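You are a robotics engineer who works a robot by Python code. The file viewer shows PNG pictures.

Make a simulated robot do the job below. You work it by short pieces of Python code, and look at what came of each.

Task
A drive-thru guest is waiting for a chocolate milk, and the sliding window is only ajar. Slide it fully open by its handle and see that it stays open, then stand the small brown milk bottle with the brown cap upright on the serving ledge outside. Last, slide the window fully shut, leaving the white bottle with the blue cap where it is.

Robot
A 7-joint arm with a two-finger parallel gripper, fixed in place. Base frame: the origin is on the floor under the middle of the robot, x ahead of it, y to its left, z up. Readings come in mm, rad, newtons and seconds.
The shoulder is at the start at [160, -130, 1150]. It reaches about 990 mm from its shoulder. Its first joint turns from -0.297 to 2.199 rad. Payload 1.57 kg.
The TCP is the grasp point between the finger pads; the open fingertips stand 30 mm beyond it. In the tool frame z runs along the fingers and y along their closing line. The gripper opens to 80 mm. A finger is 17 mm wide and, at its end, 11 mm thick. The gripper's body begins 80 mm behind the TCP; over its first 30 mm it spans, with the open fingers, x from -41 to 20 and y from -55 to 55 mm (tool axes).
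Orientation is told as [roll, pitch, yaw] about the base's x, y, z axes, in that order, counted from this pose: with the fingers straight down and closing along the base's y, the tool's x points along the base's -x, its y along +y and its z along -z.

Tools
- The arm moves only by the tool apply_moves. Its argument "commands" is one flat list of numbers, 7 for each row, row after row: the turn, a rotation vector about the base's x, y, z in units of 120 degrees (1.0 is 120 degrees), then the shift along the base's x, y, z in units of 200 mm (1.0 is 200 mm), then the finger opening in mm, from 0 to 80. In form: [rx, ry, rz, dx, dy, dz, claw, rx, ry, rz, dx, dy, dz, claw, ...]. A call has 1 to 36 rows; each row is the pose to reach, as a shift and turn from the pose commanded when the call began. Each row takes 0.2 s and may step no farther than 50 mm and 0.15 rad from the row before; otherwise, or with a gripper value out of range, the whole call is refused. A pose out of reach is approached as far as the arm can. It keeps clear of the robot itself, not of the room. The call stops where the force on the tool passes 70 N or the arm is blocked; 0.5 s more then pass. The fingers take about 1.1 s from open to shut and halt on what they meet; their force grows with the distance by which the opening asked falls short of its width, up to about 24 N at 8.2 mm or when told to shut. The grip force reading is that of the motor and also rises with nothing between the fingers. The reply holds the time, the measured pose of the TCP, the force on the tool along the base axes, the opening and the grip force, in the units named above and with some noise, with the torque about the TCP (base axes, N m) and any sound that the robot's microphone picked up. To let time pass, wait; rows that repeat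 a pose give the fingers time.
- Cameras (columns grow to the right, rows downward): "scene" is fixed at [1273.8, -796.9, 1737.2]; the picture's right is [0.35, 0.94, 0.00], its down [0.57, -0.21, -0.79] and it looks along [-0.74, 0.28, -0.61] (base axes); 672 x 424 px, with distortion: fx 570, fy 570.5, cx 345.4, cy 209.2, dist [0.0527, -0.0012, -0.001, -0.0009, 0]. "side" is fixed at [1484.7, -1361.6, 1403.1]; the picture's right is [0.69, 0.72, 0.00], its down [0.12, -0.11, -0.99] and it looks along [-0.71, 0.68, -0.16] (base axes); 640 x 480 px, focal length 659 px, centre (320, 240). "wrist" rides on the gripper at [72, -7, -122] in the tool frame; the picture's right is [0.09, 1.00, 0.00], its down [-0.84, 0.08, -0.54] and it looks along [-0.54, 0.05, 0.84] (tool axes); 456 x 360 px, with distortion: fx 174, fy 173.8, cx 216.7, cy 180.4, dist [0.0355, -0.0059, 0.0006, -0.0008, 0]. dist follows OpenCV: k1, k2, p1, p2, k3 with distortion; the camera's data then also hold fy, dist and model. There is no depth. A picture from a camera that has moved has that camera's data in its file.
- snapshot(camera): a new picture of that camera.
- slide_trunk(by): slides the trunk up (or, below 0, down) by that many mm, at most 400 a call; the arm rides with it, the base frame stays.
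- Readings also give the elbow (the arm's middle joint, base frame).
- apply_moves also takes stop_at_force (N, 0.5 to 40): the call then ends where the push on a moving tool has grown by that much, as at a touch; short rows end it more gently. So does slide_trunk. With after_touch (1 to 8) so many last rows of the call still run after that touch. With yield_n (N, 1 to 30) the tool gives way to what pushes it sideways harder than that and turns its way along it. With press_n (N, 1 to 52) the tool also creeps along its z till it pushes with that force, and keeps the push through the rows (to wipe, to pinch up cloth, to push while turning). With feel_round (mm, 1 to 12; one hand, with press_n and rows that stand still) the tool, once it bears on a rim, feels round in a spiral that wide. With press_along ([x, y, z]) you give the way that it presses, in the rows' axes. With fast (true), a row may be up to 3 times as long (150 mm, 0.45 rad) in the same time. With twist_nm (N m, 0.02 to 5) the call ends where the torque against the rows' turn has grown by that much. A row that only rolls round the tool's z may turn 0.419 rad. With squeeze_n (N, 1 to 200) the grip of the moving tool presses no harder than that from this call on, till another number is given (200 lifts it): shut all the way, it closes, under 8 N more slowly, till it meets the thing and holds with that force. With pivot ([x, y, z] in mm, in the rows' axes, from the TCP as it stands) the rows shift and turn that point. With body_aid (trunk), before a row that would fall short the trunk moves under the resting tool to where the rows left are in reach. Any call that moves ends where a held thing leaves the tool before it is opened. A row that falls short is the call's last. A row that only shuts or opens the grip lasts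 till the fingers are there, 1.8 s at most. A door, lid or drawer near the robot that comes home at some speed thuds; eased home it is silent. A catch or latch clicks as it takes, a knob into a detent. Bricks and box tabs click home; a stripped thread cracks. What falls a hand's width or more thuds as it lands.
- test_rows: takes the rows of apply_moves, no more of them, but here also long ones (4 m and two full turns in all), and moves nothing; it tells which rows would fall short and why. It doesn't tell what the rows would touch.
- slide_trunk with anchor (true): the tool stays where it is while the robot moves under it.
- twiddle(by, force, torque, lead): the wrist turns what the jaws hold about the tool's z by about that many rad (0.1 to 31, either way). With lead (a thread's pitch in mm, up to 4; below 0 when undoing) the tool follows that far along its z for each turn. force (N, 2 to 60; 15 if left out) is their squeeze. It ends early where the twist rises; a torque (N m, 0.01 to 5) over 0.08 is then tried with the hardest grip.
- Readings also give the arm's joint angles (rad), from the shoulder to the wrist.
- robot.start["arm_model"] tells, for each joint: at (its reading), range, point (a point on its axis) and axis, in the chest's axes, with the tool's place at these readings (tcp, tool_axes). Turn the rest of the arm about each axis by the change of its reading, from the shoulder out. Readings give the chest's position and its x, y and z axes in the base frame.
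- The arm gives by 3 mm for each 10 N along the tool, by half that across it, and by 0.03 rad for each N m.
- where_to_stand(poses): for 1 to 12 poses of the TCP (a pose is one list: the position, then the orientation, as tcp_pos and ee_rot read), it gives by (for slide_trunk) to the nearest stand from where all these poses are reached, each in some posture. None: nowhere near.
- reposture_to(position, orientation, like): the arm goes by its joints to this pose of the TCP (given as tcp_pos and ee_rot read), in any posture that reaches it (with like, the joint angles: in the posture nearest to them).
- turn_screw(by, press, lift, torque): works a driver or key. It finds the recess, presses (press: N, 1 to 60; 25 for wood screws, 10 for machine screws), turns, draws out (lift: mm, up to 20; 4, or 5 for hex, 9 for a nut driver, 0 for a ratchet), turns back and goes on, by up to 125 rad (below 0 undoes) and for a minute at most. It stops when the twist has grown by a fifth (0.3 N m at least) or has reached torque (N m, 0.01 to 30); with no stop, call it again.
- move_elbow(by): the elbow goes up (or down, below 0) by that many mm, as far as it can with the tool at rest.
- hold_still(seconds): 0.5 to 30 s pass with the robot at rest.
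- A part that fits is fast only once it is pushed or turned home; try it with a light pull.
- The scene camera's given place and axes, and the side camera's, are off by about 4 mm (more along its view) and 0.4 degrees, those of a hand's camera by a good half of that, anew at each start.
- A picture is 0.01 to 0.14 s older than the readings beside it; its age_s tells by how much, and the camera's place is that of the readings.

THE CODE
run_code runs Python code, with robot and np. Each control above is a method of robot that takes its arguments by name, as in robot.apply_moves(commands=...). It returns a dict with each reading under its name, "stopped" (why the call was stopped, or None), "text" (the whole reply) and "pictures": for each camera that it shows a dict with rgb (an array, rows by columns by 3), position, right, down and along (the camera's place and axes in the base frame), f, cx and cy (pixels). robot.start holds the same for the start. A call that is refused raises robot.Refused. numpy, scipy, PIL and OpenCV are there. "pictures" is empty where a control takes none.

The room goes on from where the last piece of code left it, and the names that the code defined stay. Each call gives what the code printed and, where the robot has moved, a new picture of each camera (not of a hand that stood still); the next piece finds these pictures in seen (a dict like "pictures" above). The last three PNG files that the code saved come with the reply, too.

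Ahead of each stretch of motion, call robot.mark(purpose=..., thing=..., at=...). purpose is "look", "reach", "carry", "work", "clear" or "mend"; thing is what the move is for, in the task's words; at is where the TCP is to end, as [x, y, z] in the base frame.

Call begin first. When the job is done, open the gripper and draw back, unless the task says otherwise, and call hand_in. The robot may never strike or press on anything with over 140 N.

Request:
begin()

```text
The code runs in /workdir/runs/start0.
time: 0.0
tcp_pos: [433.8, -22.2, 1413.4]
ee_rot: [0.0, 0.0, 0.001]
contact_force: [0.3, 0.5, -0.5]
moment: [0.03, 0.02, 0.0]
grip_width: 80.0
gripper_force: 0.1
joint angles: [0.162, -0.258, 0.387, 1.662, 0.098, 1.719, 0.229]
elbow: [98.0, -106.0, 1547.4]
trunk travel left (down, up): [-725.0, 65.0]
chest position: [159.7, -0.2, 1150.3]
chest axes: [[1.0, 0.0002, -0.0003], [-0.0002, 1.0, -0.0003], [0.0003, 0.0003, 1.0]]
at 0 s; pictures: scene, wrist, side
```

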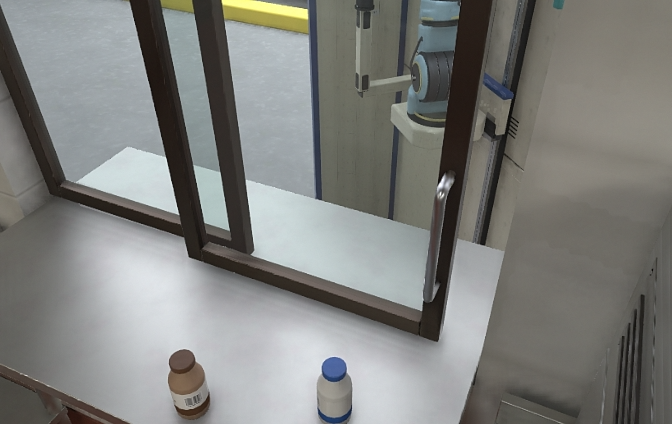

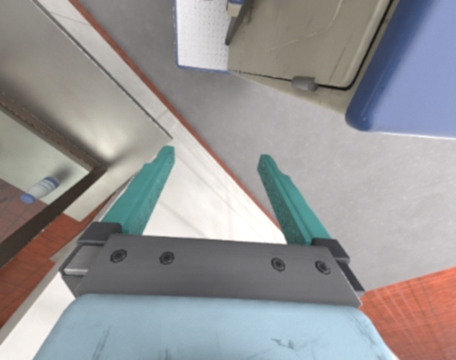

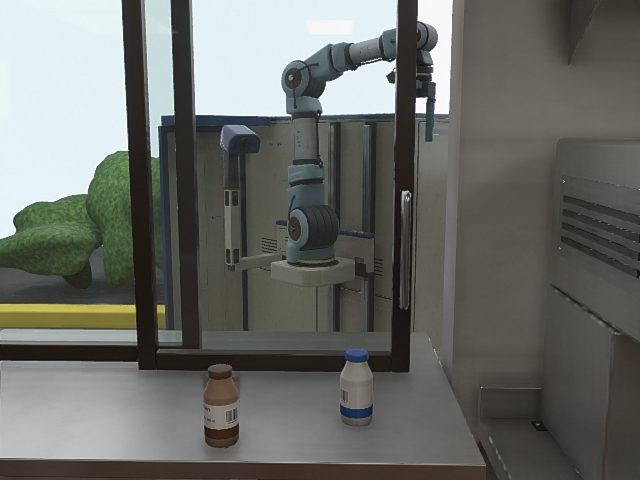

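```python
import numpy as np, cv2
from PIL import Image
s=robot.start
print(s.keys())
for k,v in s.items():
    if k not in('pictures',): print(k, v)
for c,p in s['pictures'].items():
    print(c,{k:(v if k!='rgb' else v.shape) for k,v in p.items()})
    Image.fromarray(p['rgb']).resize((p['rgb'].shape[1]*2,p['rgb'].shape[0]*2),Image.LANCZOS).save(f'{c}0.png')
```

```text
dict_keys(['stopped', 'text', 'time', 'tcp_pos', 'ee_rot', 'contact_force', 'moment', 'grip_width', 'gripper_force', 'joint angles', 'elbow', 'trunk travel left (down, up)', 'chest position', 'chest axes', 'pictures', 'arm_model'])
stopped None
text time: 0.0
tcp_pos: [433.8, -22.2, 1413.4]
ee_rot: [0.0, 0.0, 0.001]
contact_force: [0.3, 0.5, -0.5]
moment: [0.03, 0.02, 0.0]
grip_width: 80.0
gripper_force: 0.1
joint angles: [0.162, -0.258, 0.387, 1.662, 0.098, 1.719, 0.229]
elbow: [98.0, -106.0, 1547.4]
trunk travel left (down, up): [-725.0, 65.0]
chest position: [159.7, -0.2, 1150.3]
chest axes: [[1.0, 0.0002, -0.0003], [-0.0002, 1.0, -0.0003], [0.0003, 0.0003, 1.0]]
time 0.0
tcp_pos [433.8, -22.2, 1413.4]
ee_rot [0.0, 0.0, 0.001]
contact_force [0.3, 0.5, -0.5]
moment [0.03, 0.02, 0.0]
grip_width 80.0
gripper_force 0.1
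joint angles [0.162, -0.258, 0.387, 1.662, 0.098, 1.719, 0.229]
elbow [98.0, -106.0, 1547.4]
trunk travel left (down, up) [-725.0, 65.0]
chest position [159.7, -0.2, 1150.3]
chest axes [[1.0, 0.0002, -0.0003], [-0.0002, 1.0, -0.0003], [0.0003, 0.0003, 1.0]]
arm_model {'at': [0.16162, -0.25813, 0.38781, 1.66208, 0.09791, 1.71845, 0.22916], 'range': [[-0.2618, 2.16421], [-0.31416, 2.70526], [-2.56563, 2.56563], [0.03491, 2.56563], [-2.86234, 2.86234], [-2.00713, 2.00713], [-3.00197, 3.00197]], 'point': [[-0.3, -130.3, -99.6], [-0.3, -130.3, 0.4], [-30.8, -125.4, 117.2], [-65.0, -104.9, 399.1], [38.6, -76.9, 454.4], [272.6, -22.3, 490.2], [272.6, -22.3, 420.2]], 'axis': [[0.0003, 0.0003, -1.0], [0.1609, 0.987, 0.0003], [-0.2522, 0.0408, 0.9668], [-0.212, 0.9725, -0.0963], [0.9632, 0.2245, 0.1476], [-0.2271, 0.9739, 0.0003], [0.0004, 0.0004, -1.0]], 'slides': [False, False, False, False, False, False, False], 'tcp': [272.7, -22.2, 265.2], 'tool_axes': [[-1.0, 0.0, -0.0004], [0.0, 1.0, 0.0004], [0.0004, 0.0004, -1.0]]}
scene {'position': array([1273.8, -796.9, 1737.2]), 'right': array([0.3526, 0.9358, 0.    ]), 'down': array([ 0.5701, -0.2148, -0.793 ]), 'along': array([-0.742 ,  0.2796, -0.6093]), 'f': 570.0, 'cx': 345.4, 'cy': 209.2, 'fy': 570.5, 'dist': array([ 0.0527, -0.0012, -0.001 , -0.0009,  0.    ]), 'model': 'radial', 'age_s': 0.139, 'rgb': (424, 672, 3)}
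wrist {'position': array([ 361.1,  -28.4, 1535.8]), 'right': array([-0.0935,  0.9956, -0.0026]), 'down': array([0.8362, 0.0798, 0.5427]), 'along': array([ 0.5406,  0.0486, -0.84  ]), 'f': 174.0, 'cx': 216.7, 'cy': 180.4, 'fy': 173.8, 'dist': array([ 0.0355, -0.0059,  0.0006, -0.0008,  0.    ]), 'model': 'radial', 'age_s': 0.143, 'rgb': (360, 456, 3)}
side {'position': array([ 1484.7, -1361.6,  1403.1]), 'right': array([0.6901, 0.7237, 0.    ]), 'down': array([ 0.116 , -0.1106, -0.9871]), 'along': array([-0.7144,  0.6812, -0.1602]), 'f': 659.4, 'cx': 320.0, 'cy': 240.0, 'age_s': 0.116, 'rgb': (480, 640, 3)}
at 0 s; pictures: scene0.png, wrist0.png, side0.png
```

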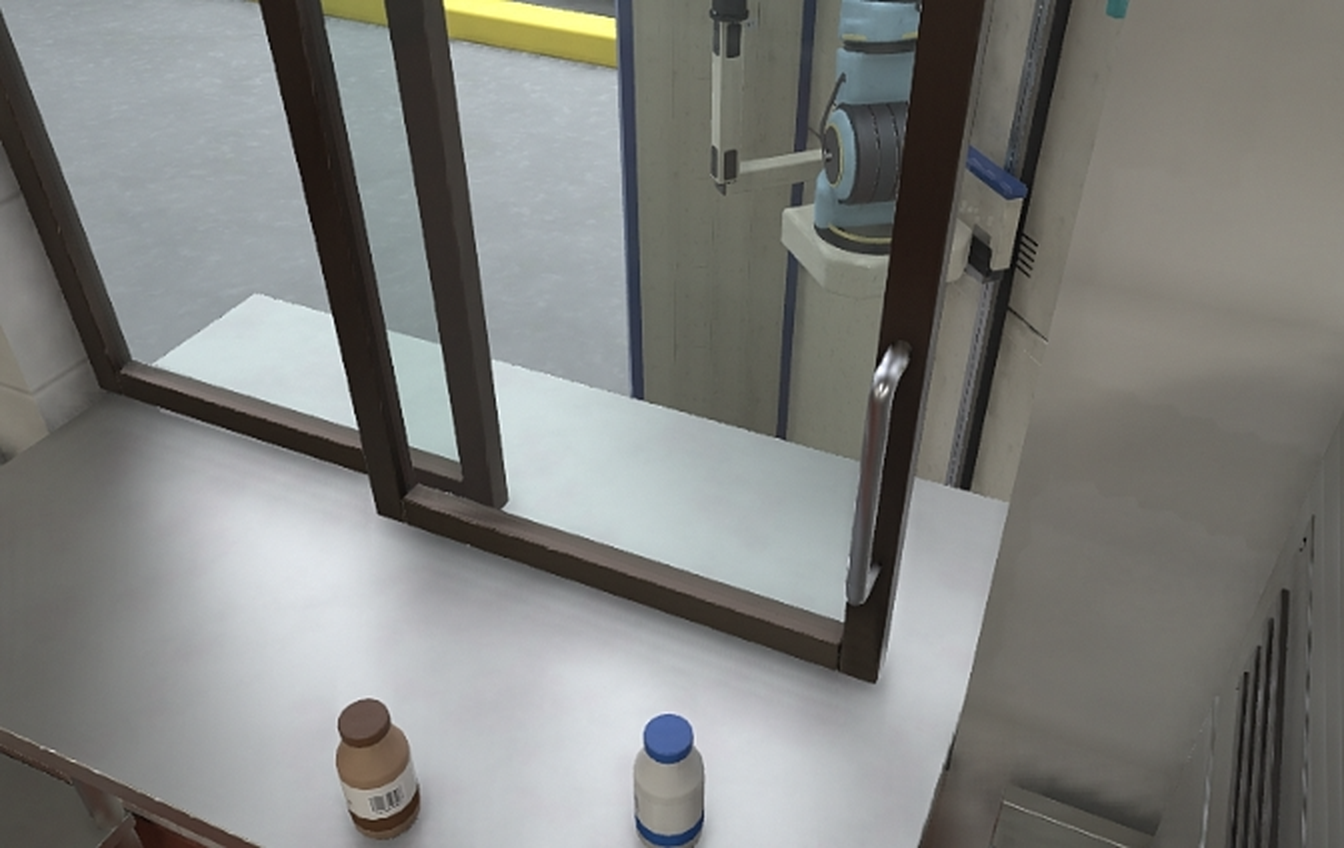

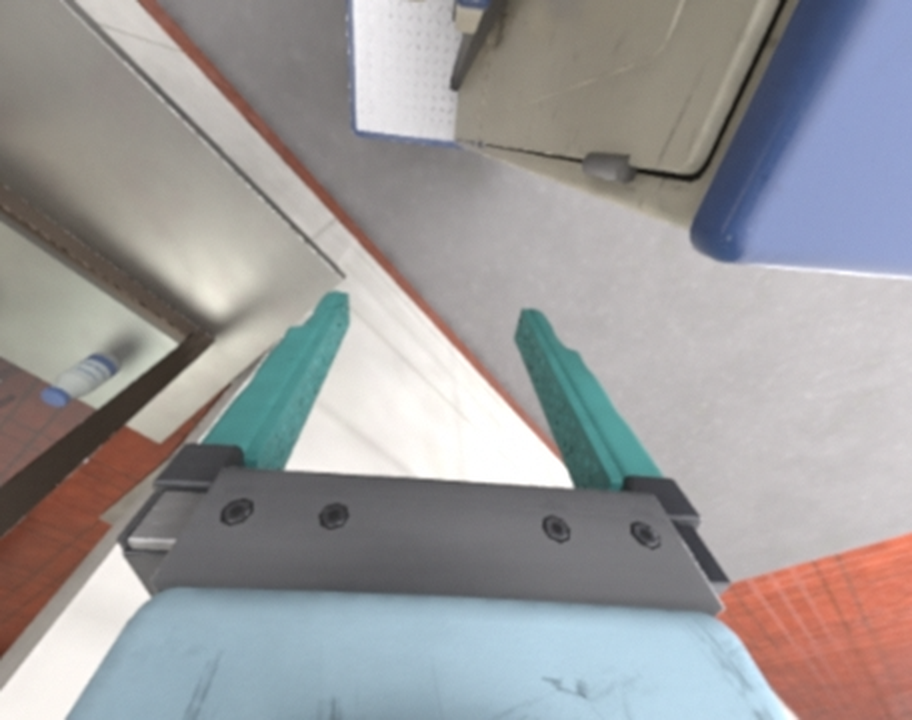

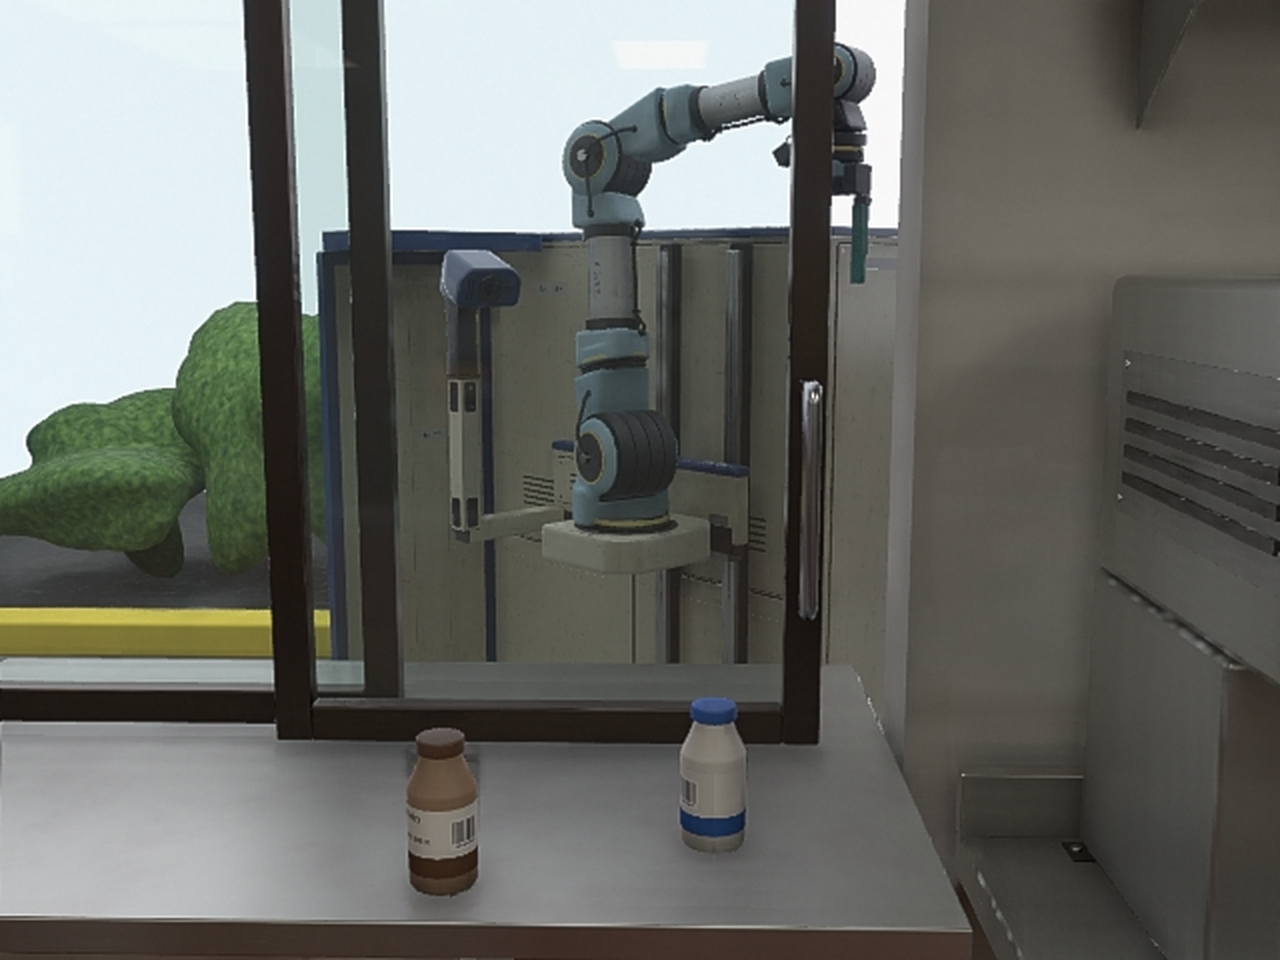

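```python
P0=s['pictures']
def ray(p,u,v):
    K=np.array([[p['f'],0,p['cx']],[0,p.get('fy',p['f']),p['cy']],[0,0,1]])
    d=p.get('dist',None)
    x=cv2.undistortPoints(np.array([[[u,v]]],float),K,None if d is None else np.array(d,float))[0,0]
    r=p['right']*x[0]+p['down']*x[1]+p['along']
    return np.array(p['position'],float),r/np.linalg.norm(r)
def proj(p,X):
    X=np.atleast_2d(np.array(X,float))-p['position']
    c=np.stack([X@p['right'],X@p['down'],X@p['along']],1)
    K=np.array([[p['f'],0,p['cx']],[0,p.get('fy',p['f']),p['cy']],[0,0,1]])
    d=p.get('dist',np.zeros(5))
    return cv2.projectPoints(c,np.zeros(3),np.zeros(3),K,np.array(d,float))[0][:,0]
def tri(obs):
    A=np.zeros((3,3));b=np.zeros(3);R=[]
    for p,u,v in obs:
        o,r=ray(p,u,v);M=np.eye(3)-np.outer(r,r);A+=M;b+=M@o;R.append((o,M))
    X=np.linalg.solve(A,b)
    return X,[round(float(np.linalg.norm(M@(X-o))),1) for o,M in R]
def onz(p,u,v,z):
    o,r=ray(p,u,v);return o+r*(z-o[2])/r[2]
sc,sd,wr=P0['scene'],P0['side'],P0['wrist']
np.set_printoptions(precision=1,suppress=True)
pts={'browncap':((364,717),(440,737)),'bluecap':((668,733),(714,705)),
'sash_br':((878,683),(818,744)),'sash_bl':((379,515),(277,739)),
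'handle_top':((893,355),(813,388)),'handle_bot':((858,595),(808,612)),
'fixed_br':((500,510),(398,720)),}
for k,(a,b) in pts.items():
    print(k,*tri([(sc,a[0]/2-.25,a[1]/2-.25),(sd,b[0]/2-.25,b[1]/2-.25)]))
def crop(p,box,sc_,name):
    im=Image.fromarray(p['rgb']).crop(box);im=im.resize((im.width*sc_,im.height*sc_),Image.BICUBIC);im.save(name)
crop(sc,(380,140,540,360),5,'a.png');crop(sd,(360,170,500,400),5,'b.png');crop(wr,(0,60,200,300),5,'c.png')
```

```text
browncap [ 705.2 -829.1 1063. ] [5.4, 5.4]
bluecap [ 795.5 -630.2 1062.4] [5.1, 5.1]
sash_br [ 734.5 -419.2  958.3] [4.1, 4.1]
sash_bl [ 374.1 -786.6  962.1] [5.2, 5.2]
handle_top [ 733.5 -442.  1299.7] [8.1, 8.1]
handle_bot [ 752.4 -461.  1098.4] [4.5, 4.5]
fixed_br [ 407.9 -672.7  961.3] [4.7, 4.7]
at 0 s; pictures: a.png, b.png, c.png
```

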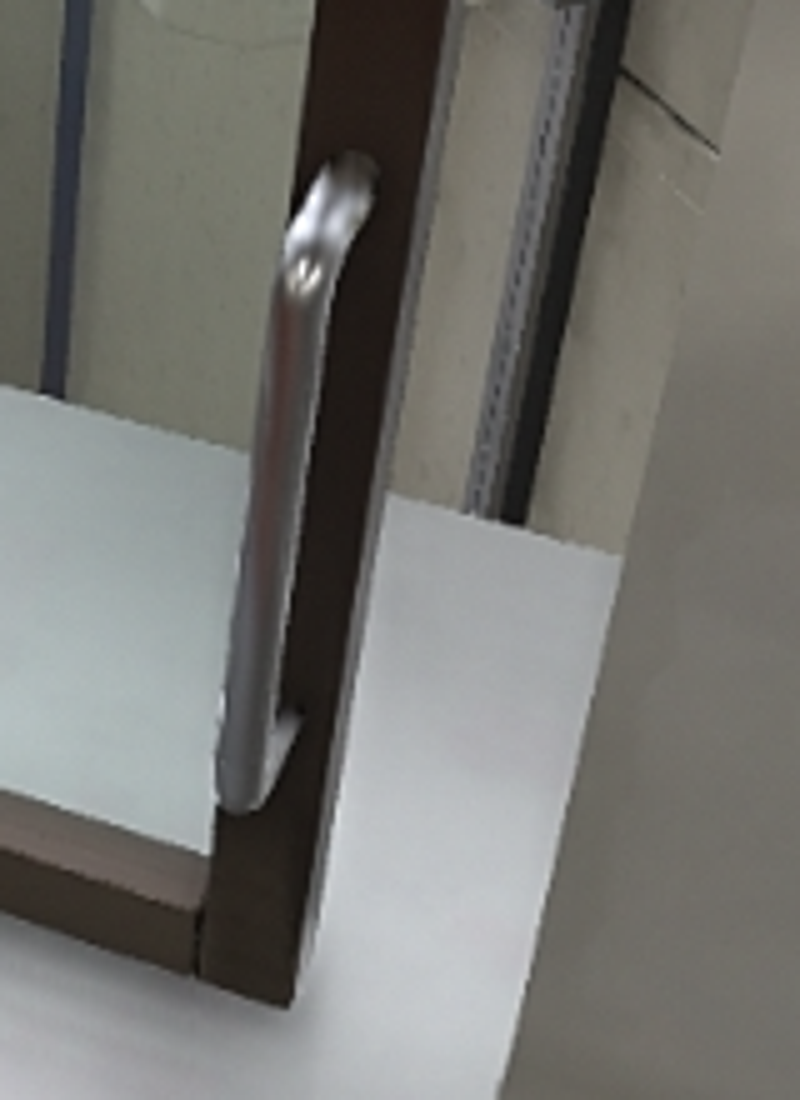

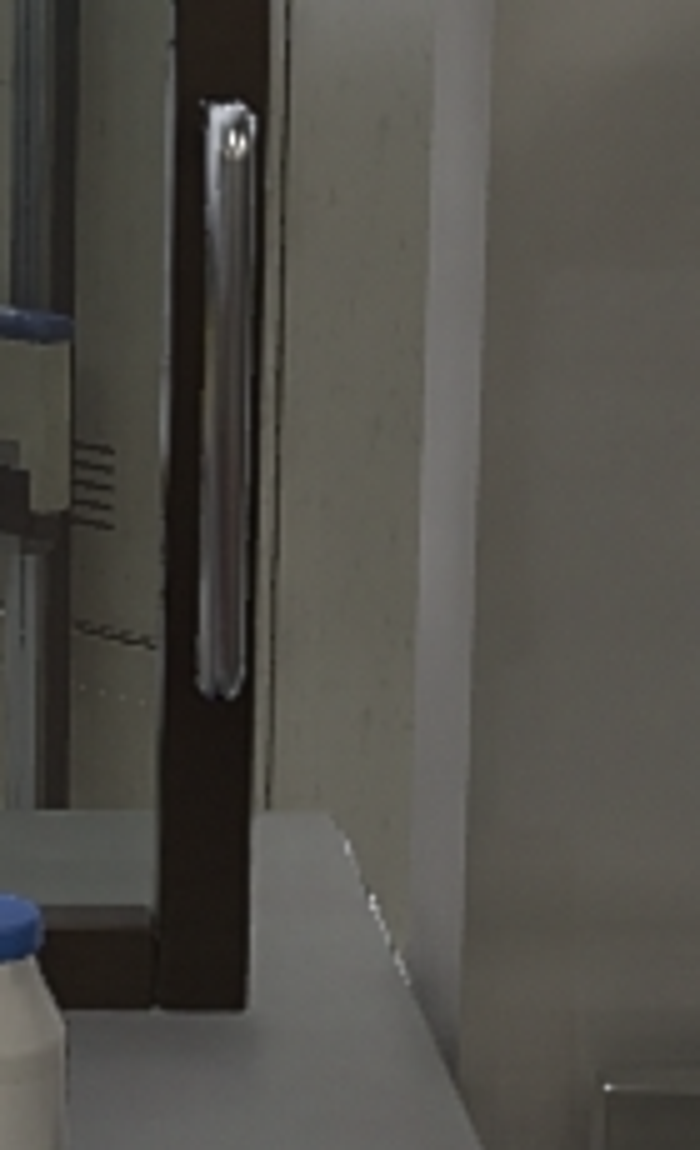

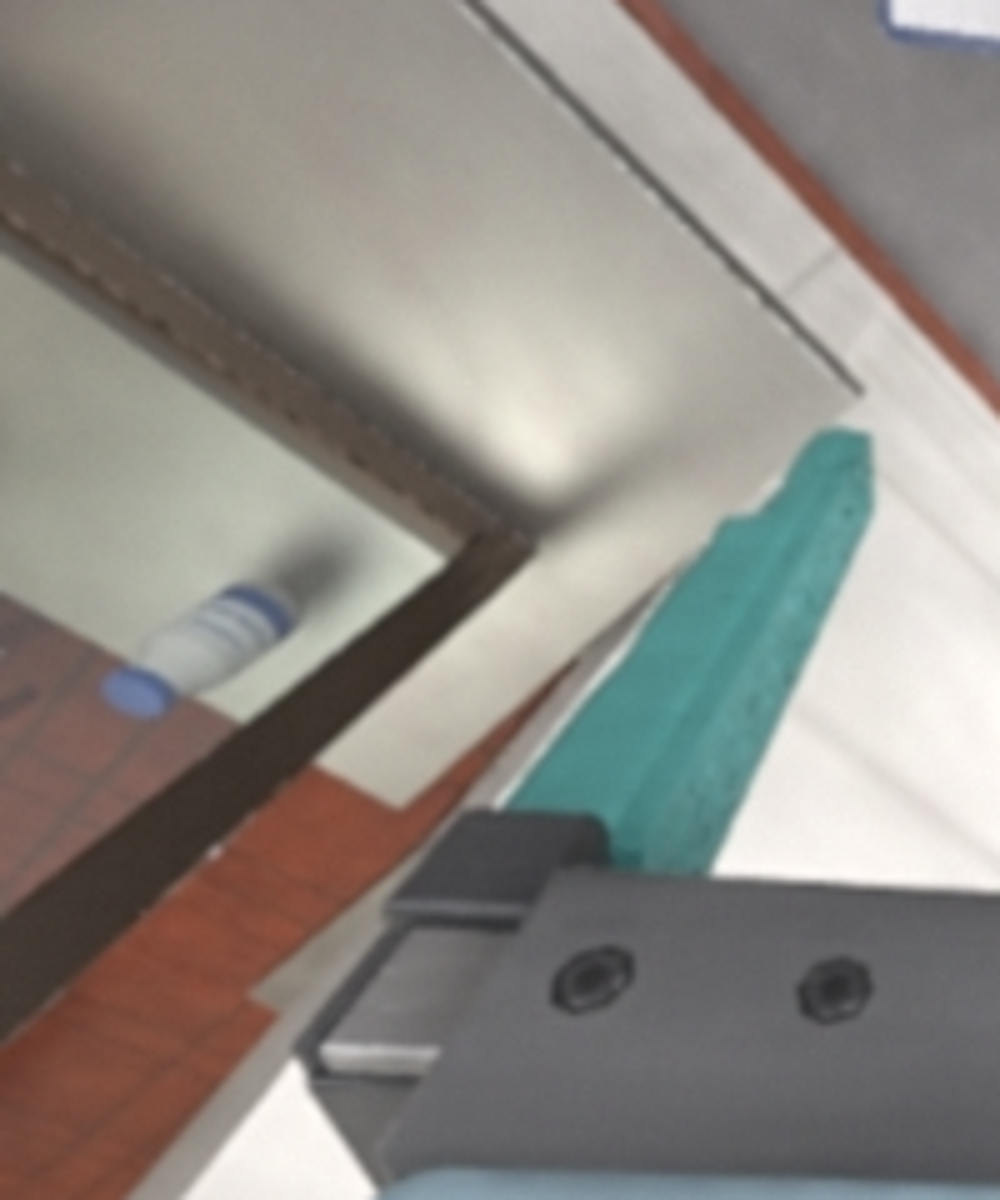

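```python
a=np.array([734.5,-419.2,958.3]);b=np.array([374.1,-786.6,962.1])
U=(a-b);U[2]=0;U/=np.linalg.norm(U);N=np.array([U[1],-U[0],0]);Z=np.array([0,0,1.])
print(U.round(4).tolist(),N.round(4).tolist(),np.degrees(np.arctan2(U[1],U[0])))
def W(X): X=np.array(X,float);return np.array([X@U,X@N,X[2]])
def B(u,n,z): return u*U+n*N+z*Z
for k,(a_,b_) in pts.items():
    print(k,W(tri([(sc,a_[0]/2-.25,a_[1]/2-.25),(sd,b_[0]/2-.25,b_[1]/2-.25)])[0]))
print('shoulder',W([160,-130,1150]),'tcp',W(s['tcp_pos']),'cams',W(sc['position']),W(sd['position']),W(wr['position']))
for nm,p,uv in [('ledge far-left',sc,(127,147)),('ledge r',sc,(503,251)),('ledge far right',sd,(426,332.5)),('ctr near right',sd,(485,463)),('ctr near',sd,(0,458)),('wr ledge corner',wr,(172,138)),('wr ledge',wr,(92,60)),('wr ctr corner',wr,(80,221.5)),('wr sash',wr,(107,169.5)),('wr sash2',wr,(0,92)),('wall',sd,(452,385)),('fixed l',sc,(51,194))]:
    print(nm,W(onz(p,*uv,955)))
for n in (730,750,790,820,860):
    print(n,[proj(wr,B(195,n,z))[0] for z in (960,1100,1200,1300)],[proj(sd,B(195,n,z))[0] for z in (1100,1300)],[proj(sc,B(195,n,z))[0] for z in (1100,1300)])
```

```text
[0.7003, 0.7139, 0.0] [0.7139, -0.7003, 0.0] 45.55105535872169
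browncap [ -98. 1084. 1063.]
bluecap [ 107.1 1009.2 1062.4]
sash_br [215.1 817.9 958.3]
sash_bl [-299.6  817.9  962.1]
handle_top [ 198.1  833.2 1299.7]
handle_bot [ 197.8  859.9 1098.4]
fixed_br [-194.6  762.3  961.3]
shoulder [  19.2  205.3 1150. ] tcp [ 287.9  325.2 1413.4] cams [ 323.1 1467.4 1737.2] [  67.7 2013.4 1403.1] [ 232.6  277.7 1535.8]
ledge far-left [-713.1  522.9  955. ]
ledge r [264.6 534.3 955. ]
ledge far right [288.3 562.9 955. ]
ctr near right [ 282.6 1164.1  955. ]
ctr near [-391.4 1159.5  955. ]
wr ledge corner [287.7 526.3 955. ]
wr ledge [  6.3 528.  955. ]
wr ctr corner [ 286.4 1144.7  955. ]
wr sash [214.2 805.9 955. ]
wr sash2 [-120.2  803.8  955. ]
wall [289.4 879.5 955. ]
fixed l [-729.2  757.   955. ]
730 [array([113.2, 154.6]), array([ 88.5, 174.9]), array([ 62. , 196.5]), array([ 21.6, 229.4])] [array([393. , 287.1]), array([394.8, 186.7])] [array([452.2, 246.4]), array([467.8, 144.1])]
750 [array([110. , 157.9]), array([ 84.9, 178.7]), array([ 58.1, 200.7]), array([ 17.3, 234.1])] [array([394. , 289.4]), array([395.9, 187.5])] [array([449. , 253.7]), array([464.3, 150.7])]
790 [array([103.9, 164.3]), array([ 77.9, 186. ]), array([ 50.4, 208.8]), array([  9.3, 242.9])] [array([396. , 294.4]), array([398. , 189.3])] [array([442.2, 268.9]), array([457. , 164.5])]
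820 [array([ 99.4, 168.9]), array([ 72.9, 191.2]), array([ 45. , 214.6]), array([  3.7, 249.1])] [array([397.6, 298.3]), array([399.7, 190.7])] [array([436.9, 281. ]), array([451.2, 175.6])]
860 [array([ 93.7, 174.8]), array([ 66.5, 197.9]), array([ 38.1, 221.9]), array([ -3.4, 256.9])] [array([399.9, 303.8]), array([402.1, 192.7])] [array([429.3, 298. ]), array([443. , 191.3])]
at 0 s; pictures: none, as the robot has not moved
```

```python
def avg(cam,n=6):
    ims=[]
    for i in range(n):
        r=robot.snapshot(camera=cam);p=r['pictures'][cam];ims.append(p['rgb'].astype(float))
    p=dict(p);p['f32']=np.mean(ims,0);p['rgb']=p['f32'].round().astype(np.uint8);return p
sc,sd,wr=avg('scene',4),avg('side',4),avg('wrist',4)
print(robot.snapshot(camera='side')['text'])
print(np.abs(sd['f32']-P0['side']['rgb']).mean())
def crop(p,box,k,name,gamma=1.0,pts=None,grid=10):
    im=p['rgb'][box[1]:box[3],box[0]:box[2]]
    im=(255*(im/255.)**gamma).astype(np.uint8)
    im=cv2.resize(im,None,fx=k,fy=k,interpolation=cv2.INTER_CUBIC)
    for x in range((box[0]//grid+1)*grid,box[2],grid):
        X=int((x-box[0]+.5)*k);cv2.line(im,(X,0),(X,8),(255,255,0),1);cv2.putText(im,str(x),(X-12,20),0,.35,(255,255,0),1)
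    for y in range((box[1]//grid+1)*grid,box[3],grid):
        Y=int((y-box[1]+.5)*k);cv2.line(im,(0,Y),(8,Y),(255,255,0),1);cv2.putText(im,str(y),(10,Y+4),0,.35,(255,255,0),1)
    if pts is not None:
        for q in pts: cv2.circle(im,(int((q[0]-box[0]+.5)*k),int((q[1]-box[1]+.5)*k)),2,(255,0,0),-1)
    Image.fromarray(im).save(name)
crop(sd,(360,5,480,155),7,'a.png',.7,proj(sd,[[433.8,-22.2+45,1383.4],[433.8,-22.2-45,1383.4],wr['position'],[432.3,-22.5,1640.5]]))
crop(sd,(370,290,500,480),6,'b.png',.7)
crop(sc,(0,120,140,260),7,'c.png',.8)
```

```text
taken
0.6775721571180555
at 0 s; pictures: a.png, b.png, c.png
```

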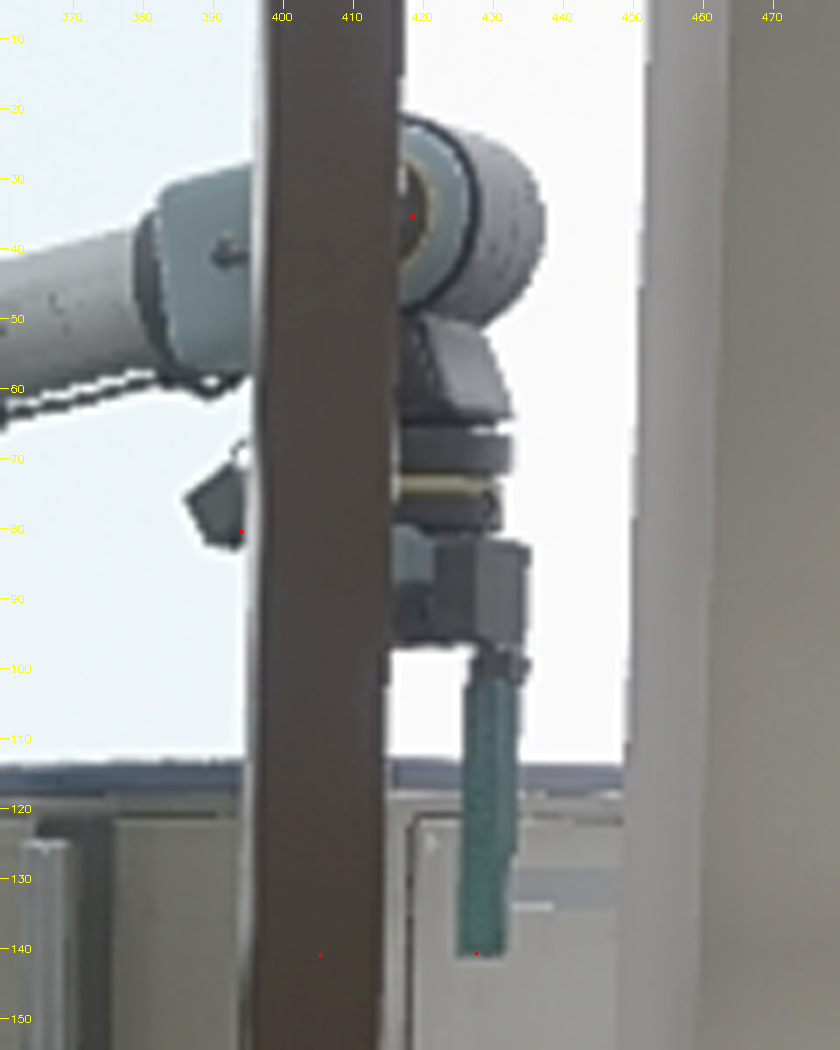

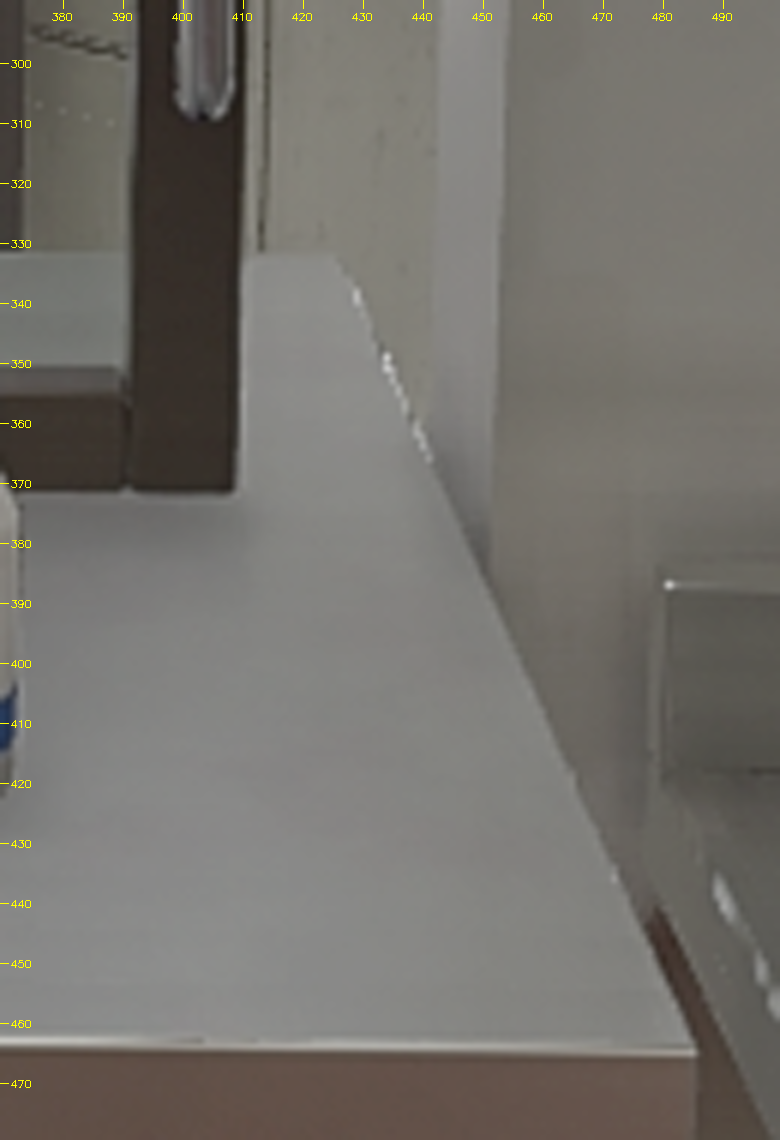

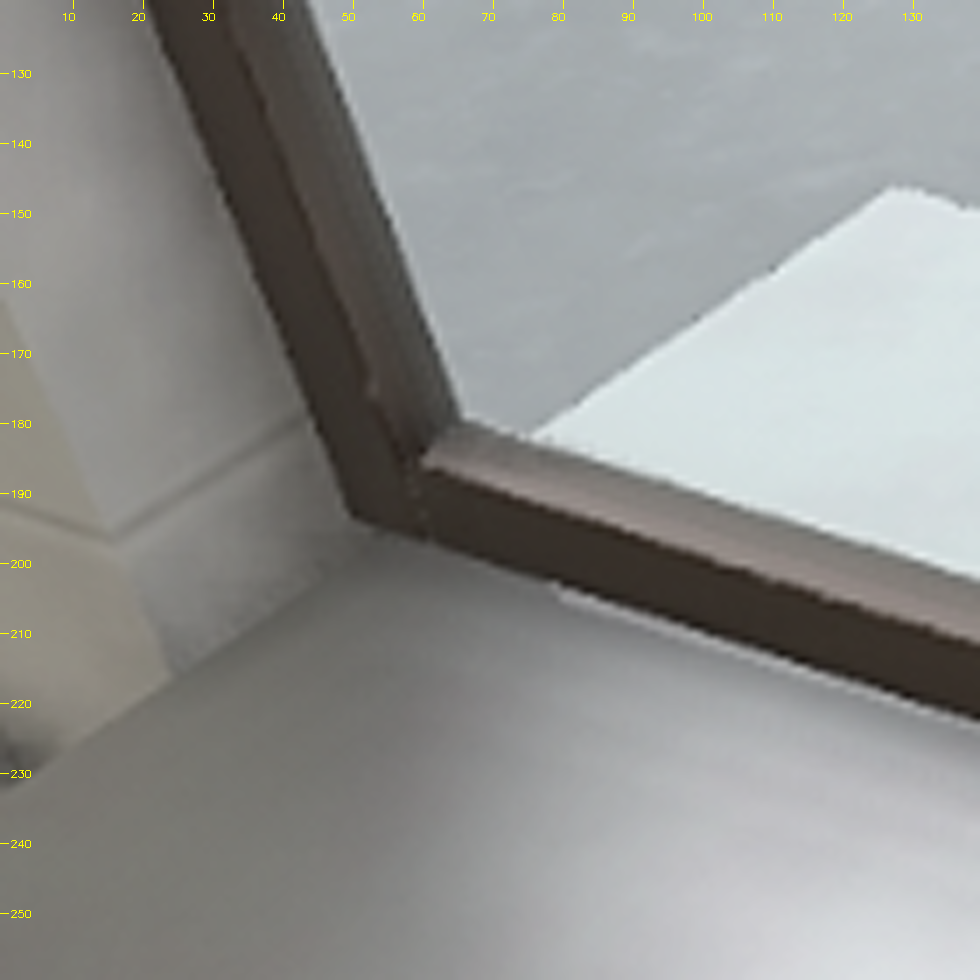

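```python
crop(sc,(400,160,530,424),4,'a.png',.7)
crop(wr,(0,80,200,360),4,'b.png',1.0)
crop(sc,(150,190,370,424),5,'c.png',.8)
print(proj(sc,[[433.8,-22.2+45,1383.4],[433.8,-22.2-45,1383.4]]))
def onu(p,a,b,u):
    o,r=ray(p,a,b);return o+r*(u-o@U)/(r@U)
def onn(p,a,b,n):
    o,r=ray(p,a,b);return o+r*(n-o@N)/(r@N)
for q in [(441.5,366.5),(451.5,388),(448,150),(459,150),(452.3,5),(464,5)]:
    print(q,W(onu(sd,*q,288)))
for z in (945,950,955,960):
    print(z,[W(onz(sd,*q,z)) for q in [(425.5,331.5),(441.5,366.5),(451.5,388),(485.5,464)]])
    print('  ',[W(onz(sc,*q,z)) for q in [(127.5,146),(24,217),(50,193)]])
```

```text
[[600.7   5.7]
 [559.4  12.2]]
(441.5, 366.5) [288.  775.7 951.9]
(451.5, 388) [288.  883.1 950.7]
(448, 150) [ 288.   773.8 1371.9]
(459, 150) [ 288.   878.8 1374.5]
(452.3, 5) [ 288.   772.  1630.3]
(464, 5) [ 288.   880.  1610.5]
945 [array([293.2, 522.7, 945. ]), array([291.4, 756.8, 945. ]), array([290.8, 868.7, 945. ]), array([ 287.5, 1147.9,  945. ])]
   [array([-728.6,  506.3,  945. ]), array([-728.9,  836.2,  945. ]), array([-747.8,  745.9,  945. ])]
950 [array([290.8, 538.9, 950. ]), array([288.9, 770.5, 950. ]), array([288.4, 881.2, 950. ]), array([ 285.1, 1157.4,  950. ])]
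   [array([-721.9,  512.3,  950. ]), array([-722.3,  840.1,  950. ]), array([-741. ,  750.4,  950. ])]
955 [array([288.3, 555.2, 955. ]), array([286.5, 784.2, 955. ]), array([285.9, 893.7, 955. ]), array([ 282.7, 1166.8,  955. ])]
   [array([-715.3,  518.4,  955. ]), array([-715.7,  844.1,  955. ]), array([-734.3,  755. ,  955. ])]
960 [array([285.8, 571.5, 960. ]), array([284. , 797.9, 960. ]), array([283.5, 906.2, 960. ]), array([ 280.3, 1176.3,  960. ])]
   [array([-708.7,  524.5,  960. ]), array([-709. ,  848.1,  960. ]), array([-727.5,  759.5,  960. ])]
at 0 s; pictures: a.png, b.png, c.png
```

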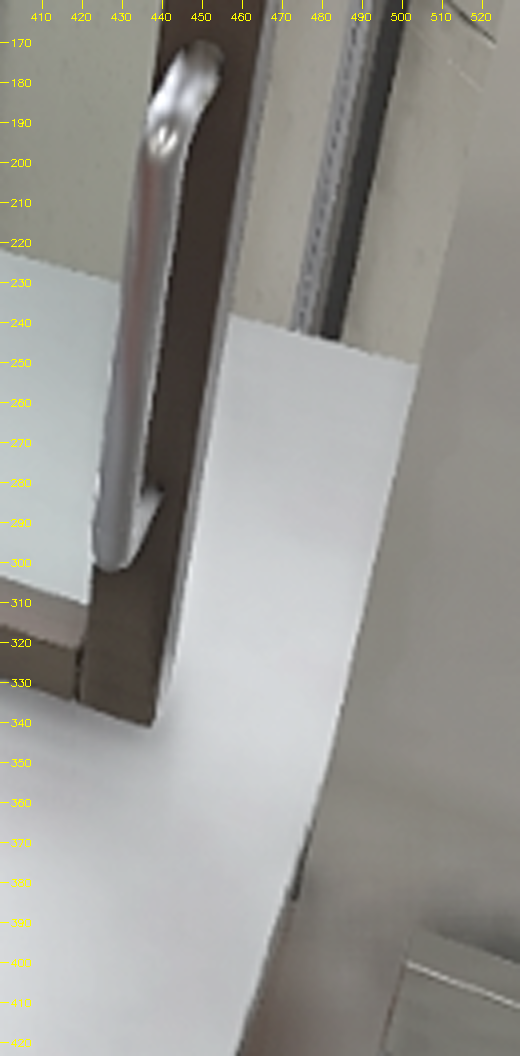

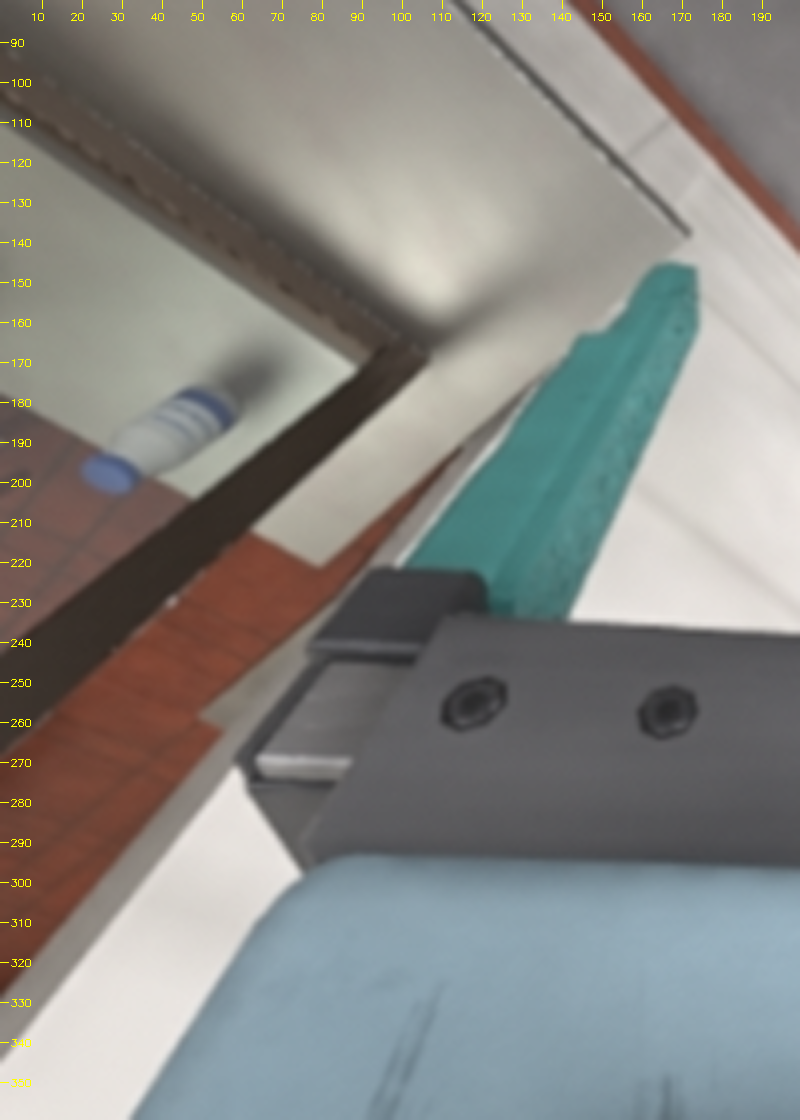

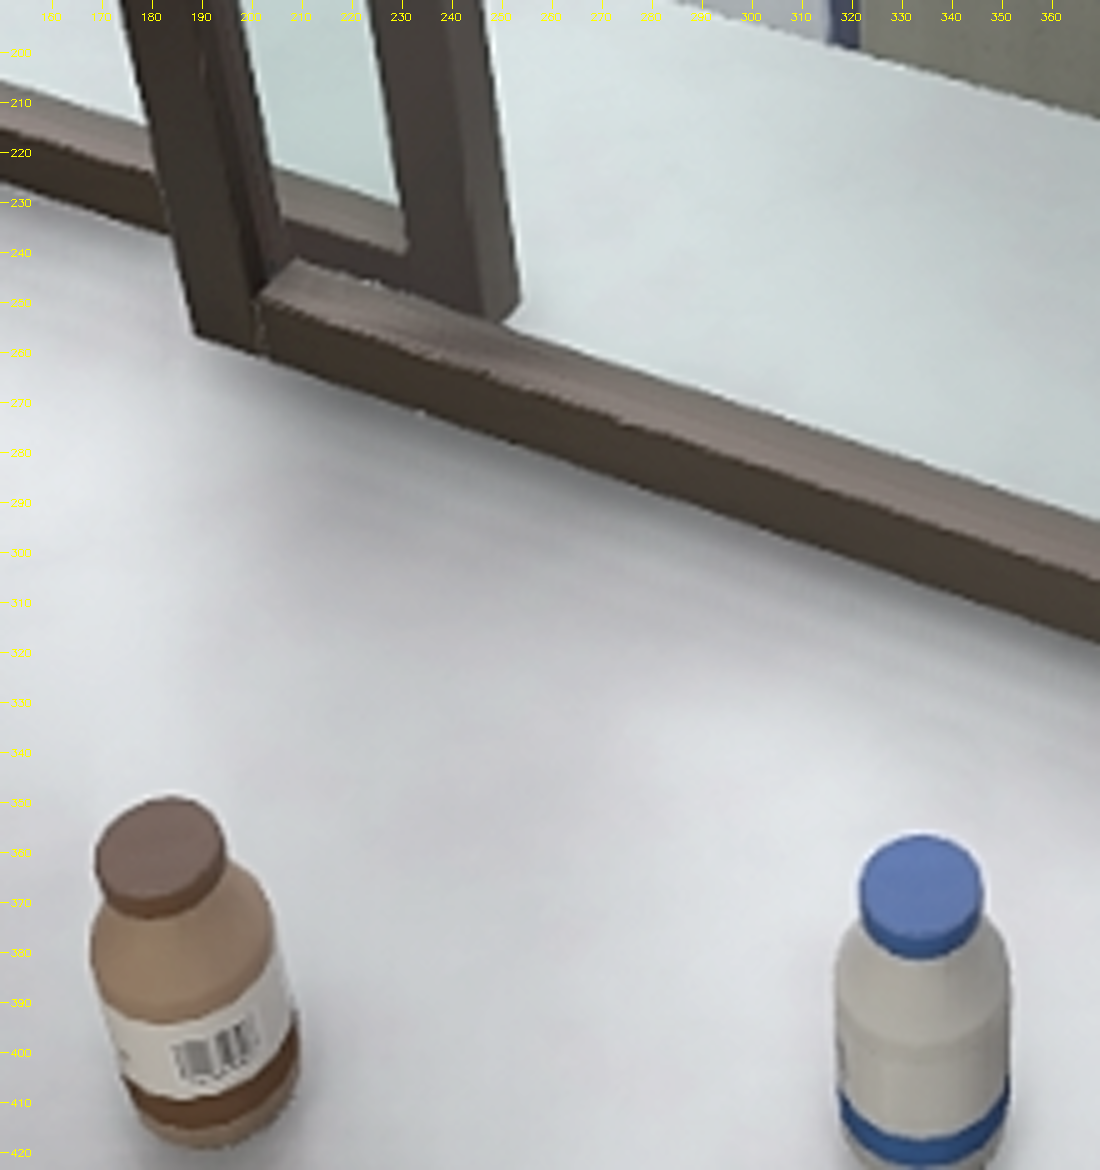

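```python
from scipy.spatial.transform import Rotation as Rot, Slerp
from scipy.optimize import least_squares
R0=np.diag([-1.,1,-1])
def Rof(e): return Rot.from_euler('xyz',e).as_matrix()@R0
def Eof(R): return Rot.from_matrix(R@R0.T).as_euler('xyz')
def ori(theta,pitch=0,roll=0):
    # heading turned by theta from N toward -U; pitch down; roll 0: camera below, roll 90: camera on the -U side
    t,p,r=np.radians([theta,pitch,roll])
    h=-np.sin(t)*U+np.cos(t)*N; l=-np.cos(t)*U-np.sin(t)*N
    z=h*np.cos(p)-Z*np.sin(p); x0=-Z*np.cos(p)-h*np.sin(p)
    x=x0*np.cos(r)+l*np.sin(r)
    return np.stack([x,np.cross(z,x),z],1)
am=s['arm_model']
def fk(q,chest=np.array(s['chest position'])):
    R=np.eye(3);t=np.zeros(3);P=[]
    for i in range(7):
        p=np.array(am['point'][i]);ax=np.array(am['axis'][i]);ax=ax/np.linalg.norm(ax)
        P.append(R@p+t+chest)
        Ri=Rot.from_rotvec(ax*(q[i]-am['at'][i])).as_matrix()
        t=R@(p-Ri@p)+t;R=R@Ri
    return R@np.array(am['tcp'])+t+chest,R@np.array(am['tool_axes']).T,np.array(P)
lo,hi=np.array(am['range']).T
def ik(p,R,q0,chest=np.array(s['chest position'])):
    def f(q):
        a,b,_=fk(q,chest);return np.r_[a-p,200*Rot.from_matrix(b@R.T).as_rotvec(),2*(q-q0)]
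    r=least_squares(f,np.clip(q0,lo+1e-4,hi-1e-4),bounds=(lo,hi));return r.x,np.linalg.norm(r.fun[:6])
cur={'p':np.array(s['tcp_pos']),'R':Rof(s['ee_rot']),'g':80.,'q':np.array(s['joint angles']),'chest':np.array(s['chest position'])}
def dense(way,start=None,blend=0):
    # way: list of (p,R,g); returns a dense polyline with rounded corners
    st=start or (cur['p'],cur['R'],cur['g']);w=[st]+list(way);out=[]
    for a,b in zip(w[:-1],w[1:]):
        ang=Rot.from_matrix(b[1]@a[1].T).magnitude();n=max(2,int(max(np.linalg.norm(b[0]-a[0]),ang*333)))
        t=np.arange(n)/n;Rs=Slerp([0,1],Rot.from_matrix([a[1],b[1]]))(t)
        rv=(Rs*Rot.from_matrix(st[1].T)).as_rotvec()
        out.append(np.c_[rv,a[0]+np.outer(t,b[0]-a[0])-st[0],a[2]+t*(b[2]-a[2])])
    out.append(np.r_[Rot.from_matrix(w[-1][1]@st[1].T).as_rotvec(),w[-1][0]-st[0],w[-1][2]][None])
    D=np.vstack(out)
    if blend:
        k=min(int(blend),len(D)-2);E=np.vstack([2*D[0]-D[k:0:-1],D,2*D[-1]-D[-2:-k-2:-1]]);ker=np.ones(2*k+1)/(2*k+1)
        D=np.stack([np.convolve(E[:,i],ker,'valid') for i in range(7)],1)
    return D
def rows(way,step=42,start=None,blend=0,ein=2,eout=2,rstep=None):
    D=dense(way,start,blend);rstep=rstep or min(.135,step*.0032)
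    dr=(Rot.from_rotvec(D[1:,:3])*Rot.from_rotvec(D[:-1,:3]).inv()).magnitude()
    c=np.r_[0,np.cumsum(np.maximum(np.linalg.norm(np.diff(D[:,3:6],axis=0),axis=1)/step,dr/rstep)+1e-9)]
    for n in range(1,200):
        i=np.arange(n);w=np.minimum(1,np.minimum((i+1)/(ein+1),(n-i)/(eout+1)))
        if w.sum()>=c[-1]:break
    t=np.cumsum(w)/w.sum()*c[-1]
    S=np.stack([np.interp(t,c,D[:,i]) for i in range(7)],1);S[:,6]=S[:,6].clip(0,80)
    return S
def cmd(S): return (S/np.array([2*np.pi/3]*3+[200]*3+[1])).ravel().tolist()
def sim(S,start=None,q=None,every=2,chest=None):
    st=start or (cur['p'],cur['R'],cur['g']);q=cur['q'] if q is None else q;chest=cur['chest'] if chest is None else chest
    for i,r in enumerate(S):
        p=st[0]+r[3:6];R=Rot.from_rotvec(r[:3]).as_matrix()@st[1];q,e=ik(p,R,q,chest);P=fk(q,chest)[2]
        if i%every==0 or i==len(S)-1: print(i,W(p).round(),q.round(2).tolist(),'err',round(e,1),'elb',W(P[3]).round(),'wr',W(P[5]).round())
    return q
log=[]
def go(S,**kw):
    r=robot.apply_moves(commands=cmd(S),**kw);log.append(r)
    pe=cur['p']+S[-1,3:6];Re=Rot.from_rotvec(S[-1,:3]).as_matrix()@cur['R']
    pm=np.array(r['tcp_pos']);Rm=Rof(r['ee_rot'])
    if r['stopped'] or 'yield_n' in kw: cur['p'],cur['R']=pm,Rm
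    else: cur['p'],cur['R']=pe,Re
    cur['g']=S[-1,6];cur['q']=np.array(r['joint angles']);cur['chest']=np.array(r['chest position'])
    print(r['text']);print('W tcp',W(pm),'aim',W(pe),'roterr',round(Rot.from_matrix(Rm@Re.T).magnitude(),4),'F(u,n,z)',W(r['contact_force']),'elbow',W(r['elbow']))
    return r
S=rows([(B(268,700,1200),ori(20,0,90),0.)])
print(len(S));q=sim(S);print(robot.test_rows(commands=cmd(S))['text'])
st=(B(268,700,1200),ori(20,0,90),0.)
S2=rows([(B(220,836,1200),ori(20,0,90),0.),(B(100,845,1200),ori(40,0,90),0.),(B(-210,845,1200),ori(40,0,90),0.)],start=st);sim(S2,st,q)
```

```text
15
0 [ 287.  335. 1408.] [0.16, -0.25, 0.4, 1.68, 0.05, 1.69, 0.22] err 0.0 elb [  -6.  145. 1550.] wr [ 292.  327. 1633.]
2 [ 285.  383. 1381.] [0.17, -0.2, 0.43, 1.74, -0.16, 1.59, 0.2] err 0.0 elb [   5.  157. 1552.] wr [ 313.  337. 1599.]
4 [ 282.  441. 1348.] [0.18, -0.15, 0.47, 1.83, -0.42, 1.46, 0.23] err 0.0 elb [  19.  175. 1554.] wr [ 334.  349. 1547.]
6 [ 279.  498. 1315.] [0.19, -0.07, 0.5, 1.94, -0.72, 1.34, 0.35] err 0.0 elb [  38.  201. 1555.] wr [ 349.  366. 1483.]
8 [ 276.  556. 1282.] [0.18, 0.05, 0.5, 2.05, -1.07, 1.28, 0.54] err 0.0 elb [  64.  239. 1551.] wr [ 357.  389. 1409.]
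10 [ 273.  614. 1249.] [0.17, 0.2, 0.45, 2.13, -1.44, 1.31, 0.76] err 0.0 elb [  98.  290. 1538.] wr [ 358.  421. 1328.]
12 [ 270.  671. 1216.] [0.16, 0.39, 0.35, 2.15, -1.78, 1.43, 0.96] err 0.0 elb [ 137.  351. 1509.] wr [ 351.  463. 1243.]
14 [ 268.  700. 1200.] [0.16, 0.5, 0.29, 2.14, -1.94, 1.51, 1.03] err 0.0 elb [ 157.  382. 1487.] wr [ 345.  489. 1200.]
every row is in reach
0 [ 263.  713. 1200.] [0.18, 0.5, 0.28, 2.12, -1.96, 1.49, 1.03] err 0.0 elb [ 155.  387. 1486.] wr [ 340.  501. 1200.]
2 [ 241.  777. 1200.] [0.26, 0.55, 0.23, 2.02, -2.07, 1.38, 1.0] err 0.0 elb [ 145.  412. 1475.] wr [ 318.  566. 1200.]
4 [ 200.  837. 1200.] [0.34, 0.6, 0.18, 1.9, -2.11, 1.3, 0.97] err 0.0 elb [ 133.  439. 1461.] wr [ 289.  631. 1200.]
6 [ 118.  844. 1200.] [0.4, 0.62, 0.13, 1.86, -1.97, 1.36, 0.93] err 0.0 elb [ 120.  450. 1456.] wr [ 254.  664. 1200.]
8 [  36.  845. 1200.] [0.5, 0.58, 0.08, 1.93, -2.04, 1.3, 1.0] err 0.0 elb [  90.  449. 1466.] wr [ 181.  673. 1200.]
10 [ -46.  845. 1200.] [0.62, 0.55, 0.02, 2.0, -2.19, 1.21, 1.09] err 0.0 elb [  56.  445. 1475.] wr [  99.  673. 1200.]
12 [-128.  845. 1200.] [0.75, 0.54, -0.04, 2.03, -2.36, 1.12, 1.19] err 0.0 elb [  23.  444. 1477.] wr [  17.  673. 1200.]
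14 [-196.  845. 1200.] [0.86, 0.54, -0.08, 2.01, -2.5, 1.06, 1.27] err 0.0 elb [  -6.  446. 1475.] wr [ -52.  673. 1200.]
15 [-210.  845. 1200.] [0.88, 0.55, -0.09, 2.0, -2.53, 1.04, 1.28] err 0.0 elb [ -11.  447. 1474.] wr [ -65.  673. 1200.]
at 0 s; pictures: scene, wrist, side
```

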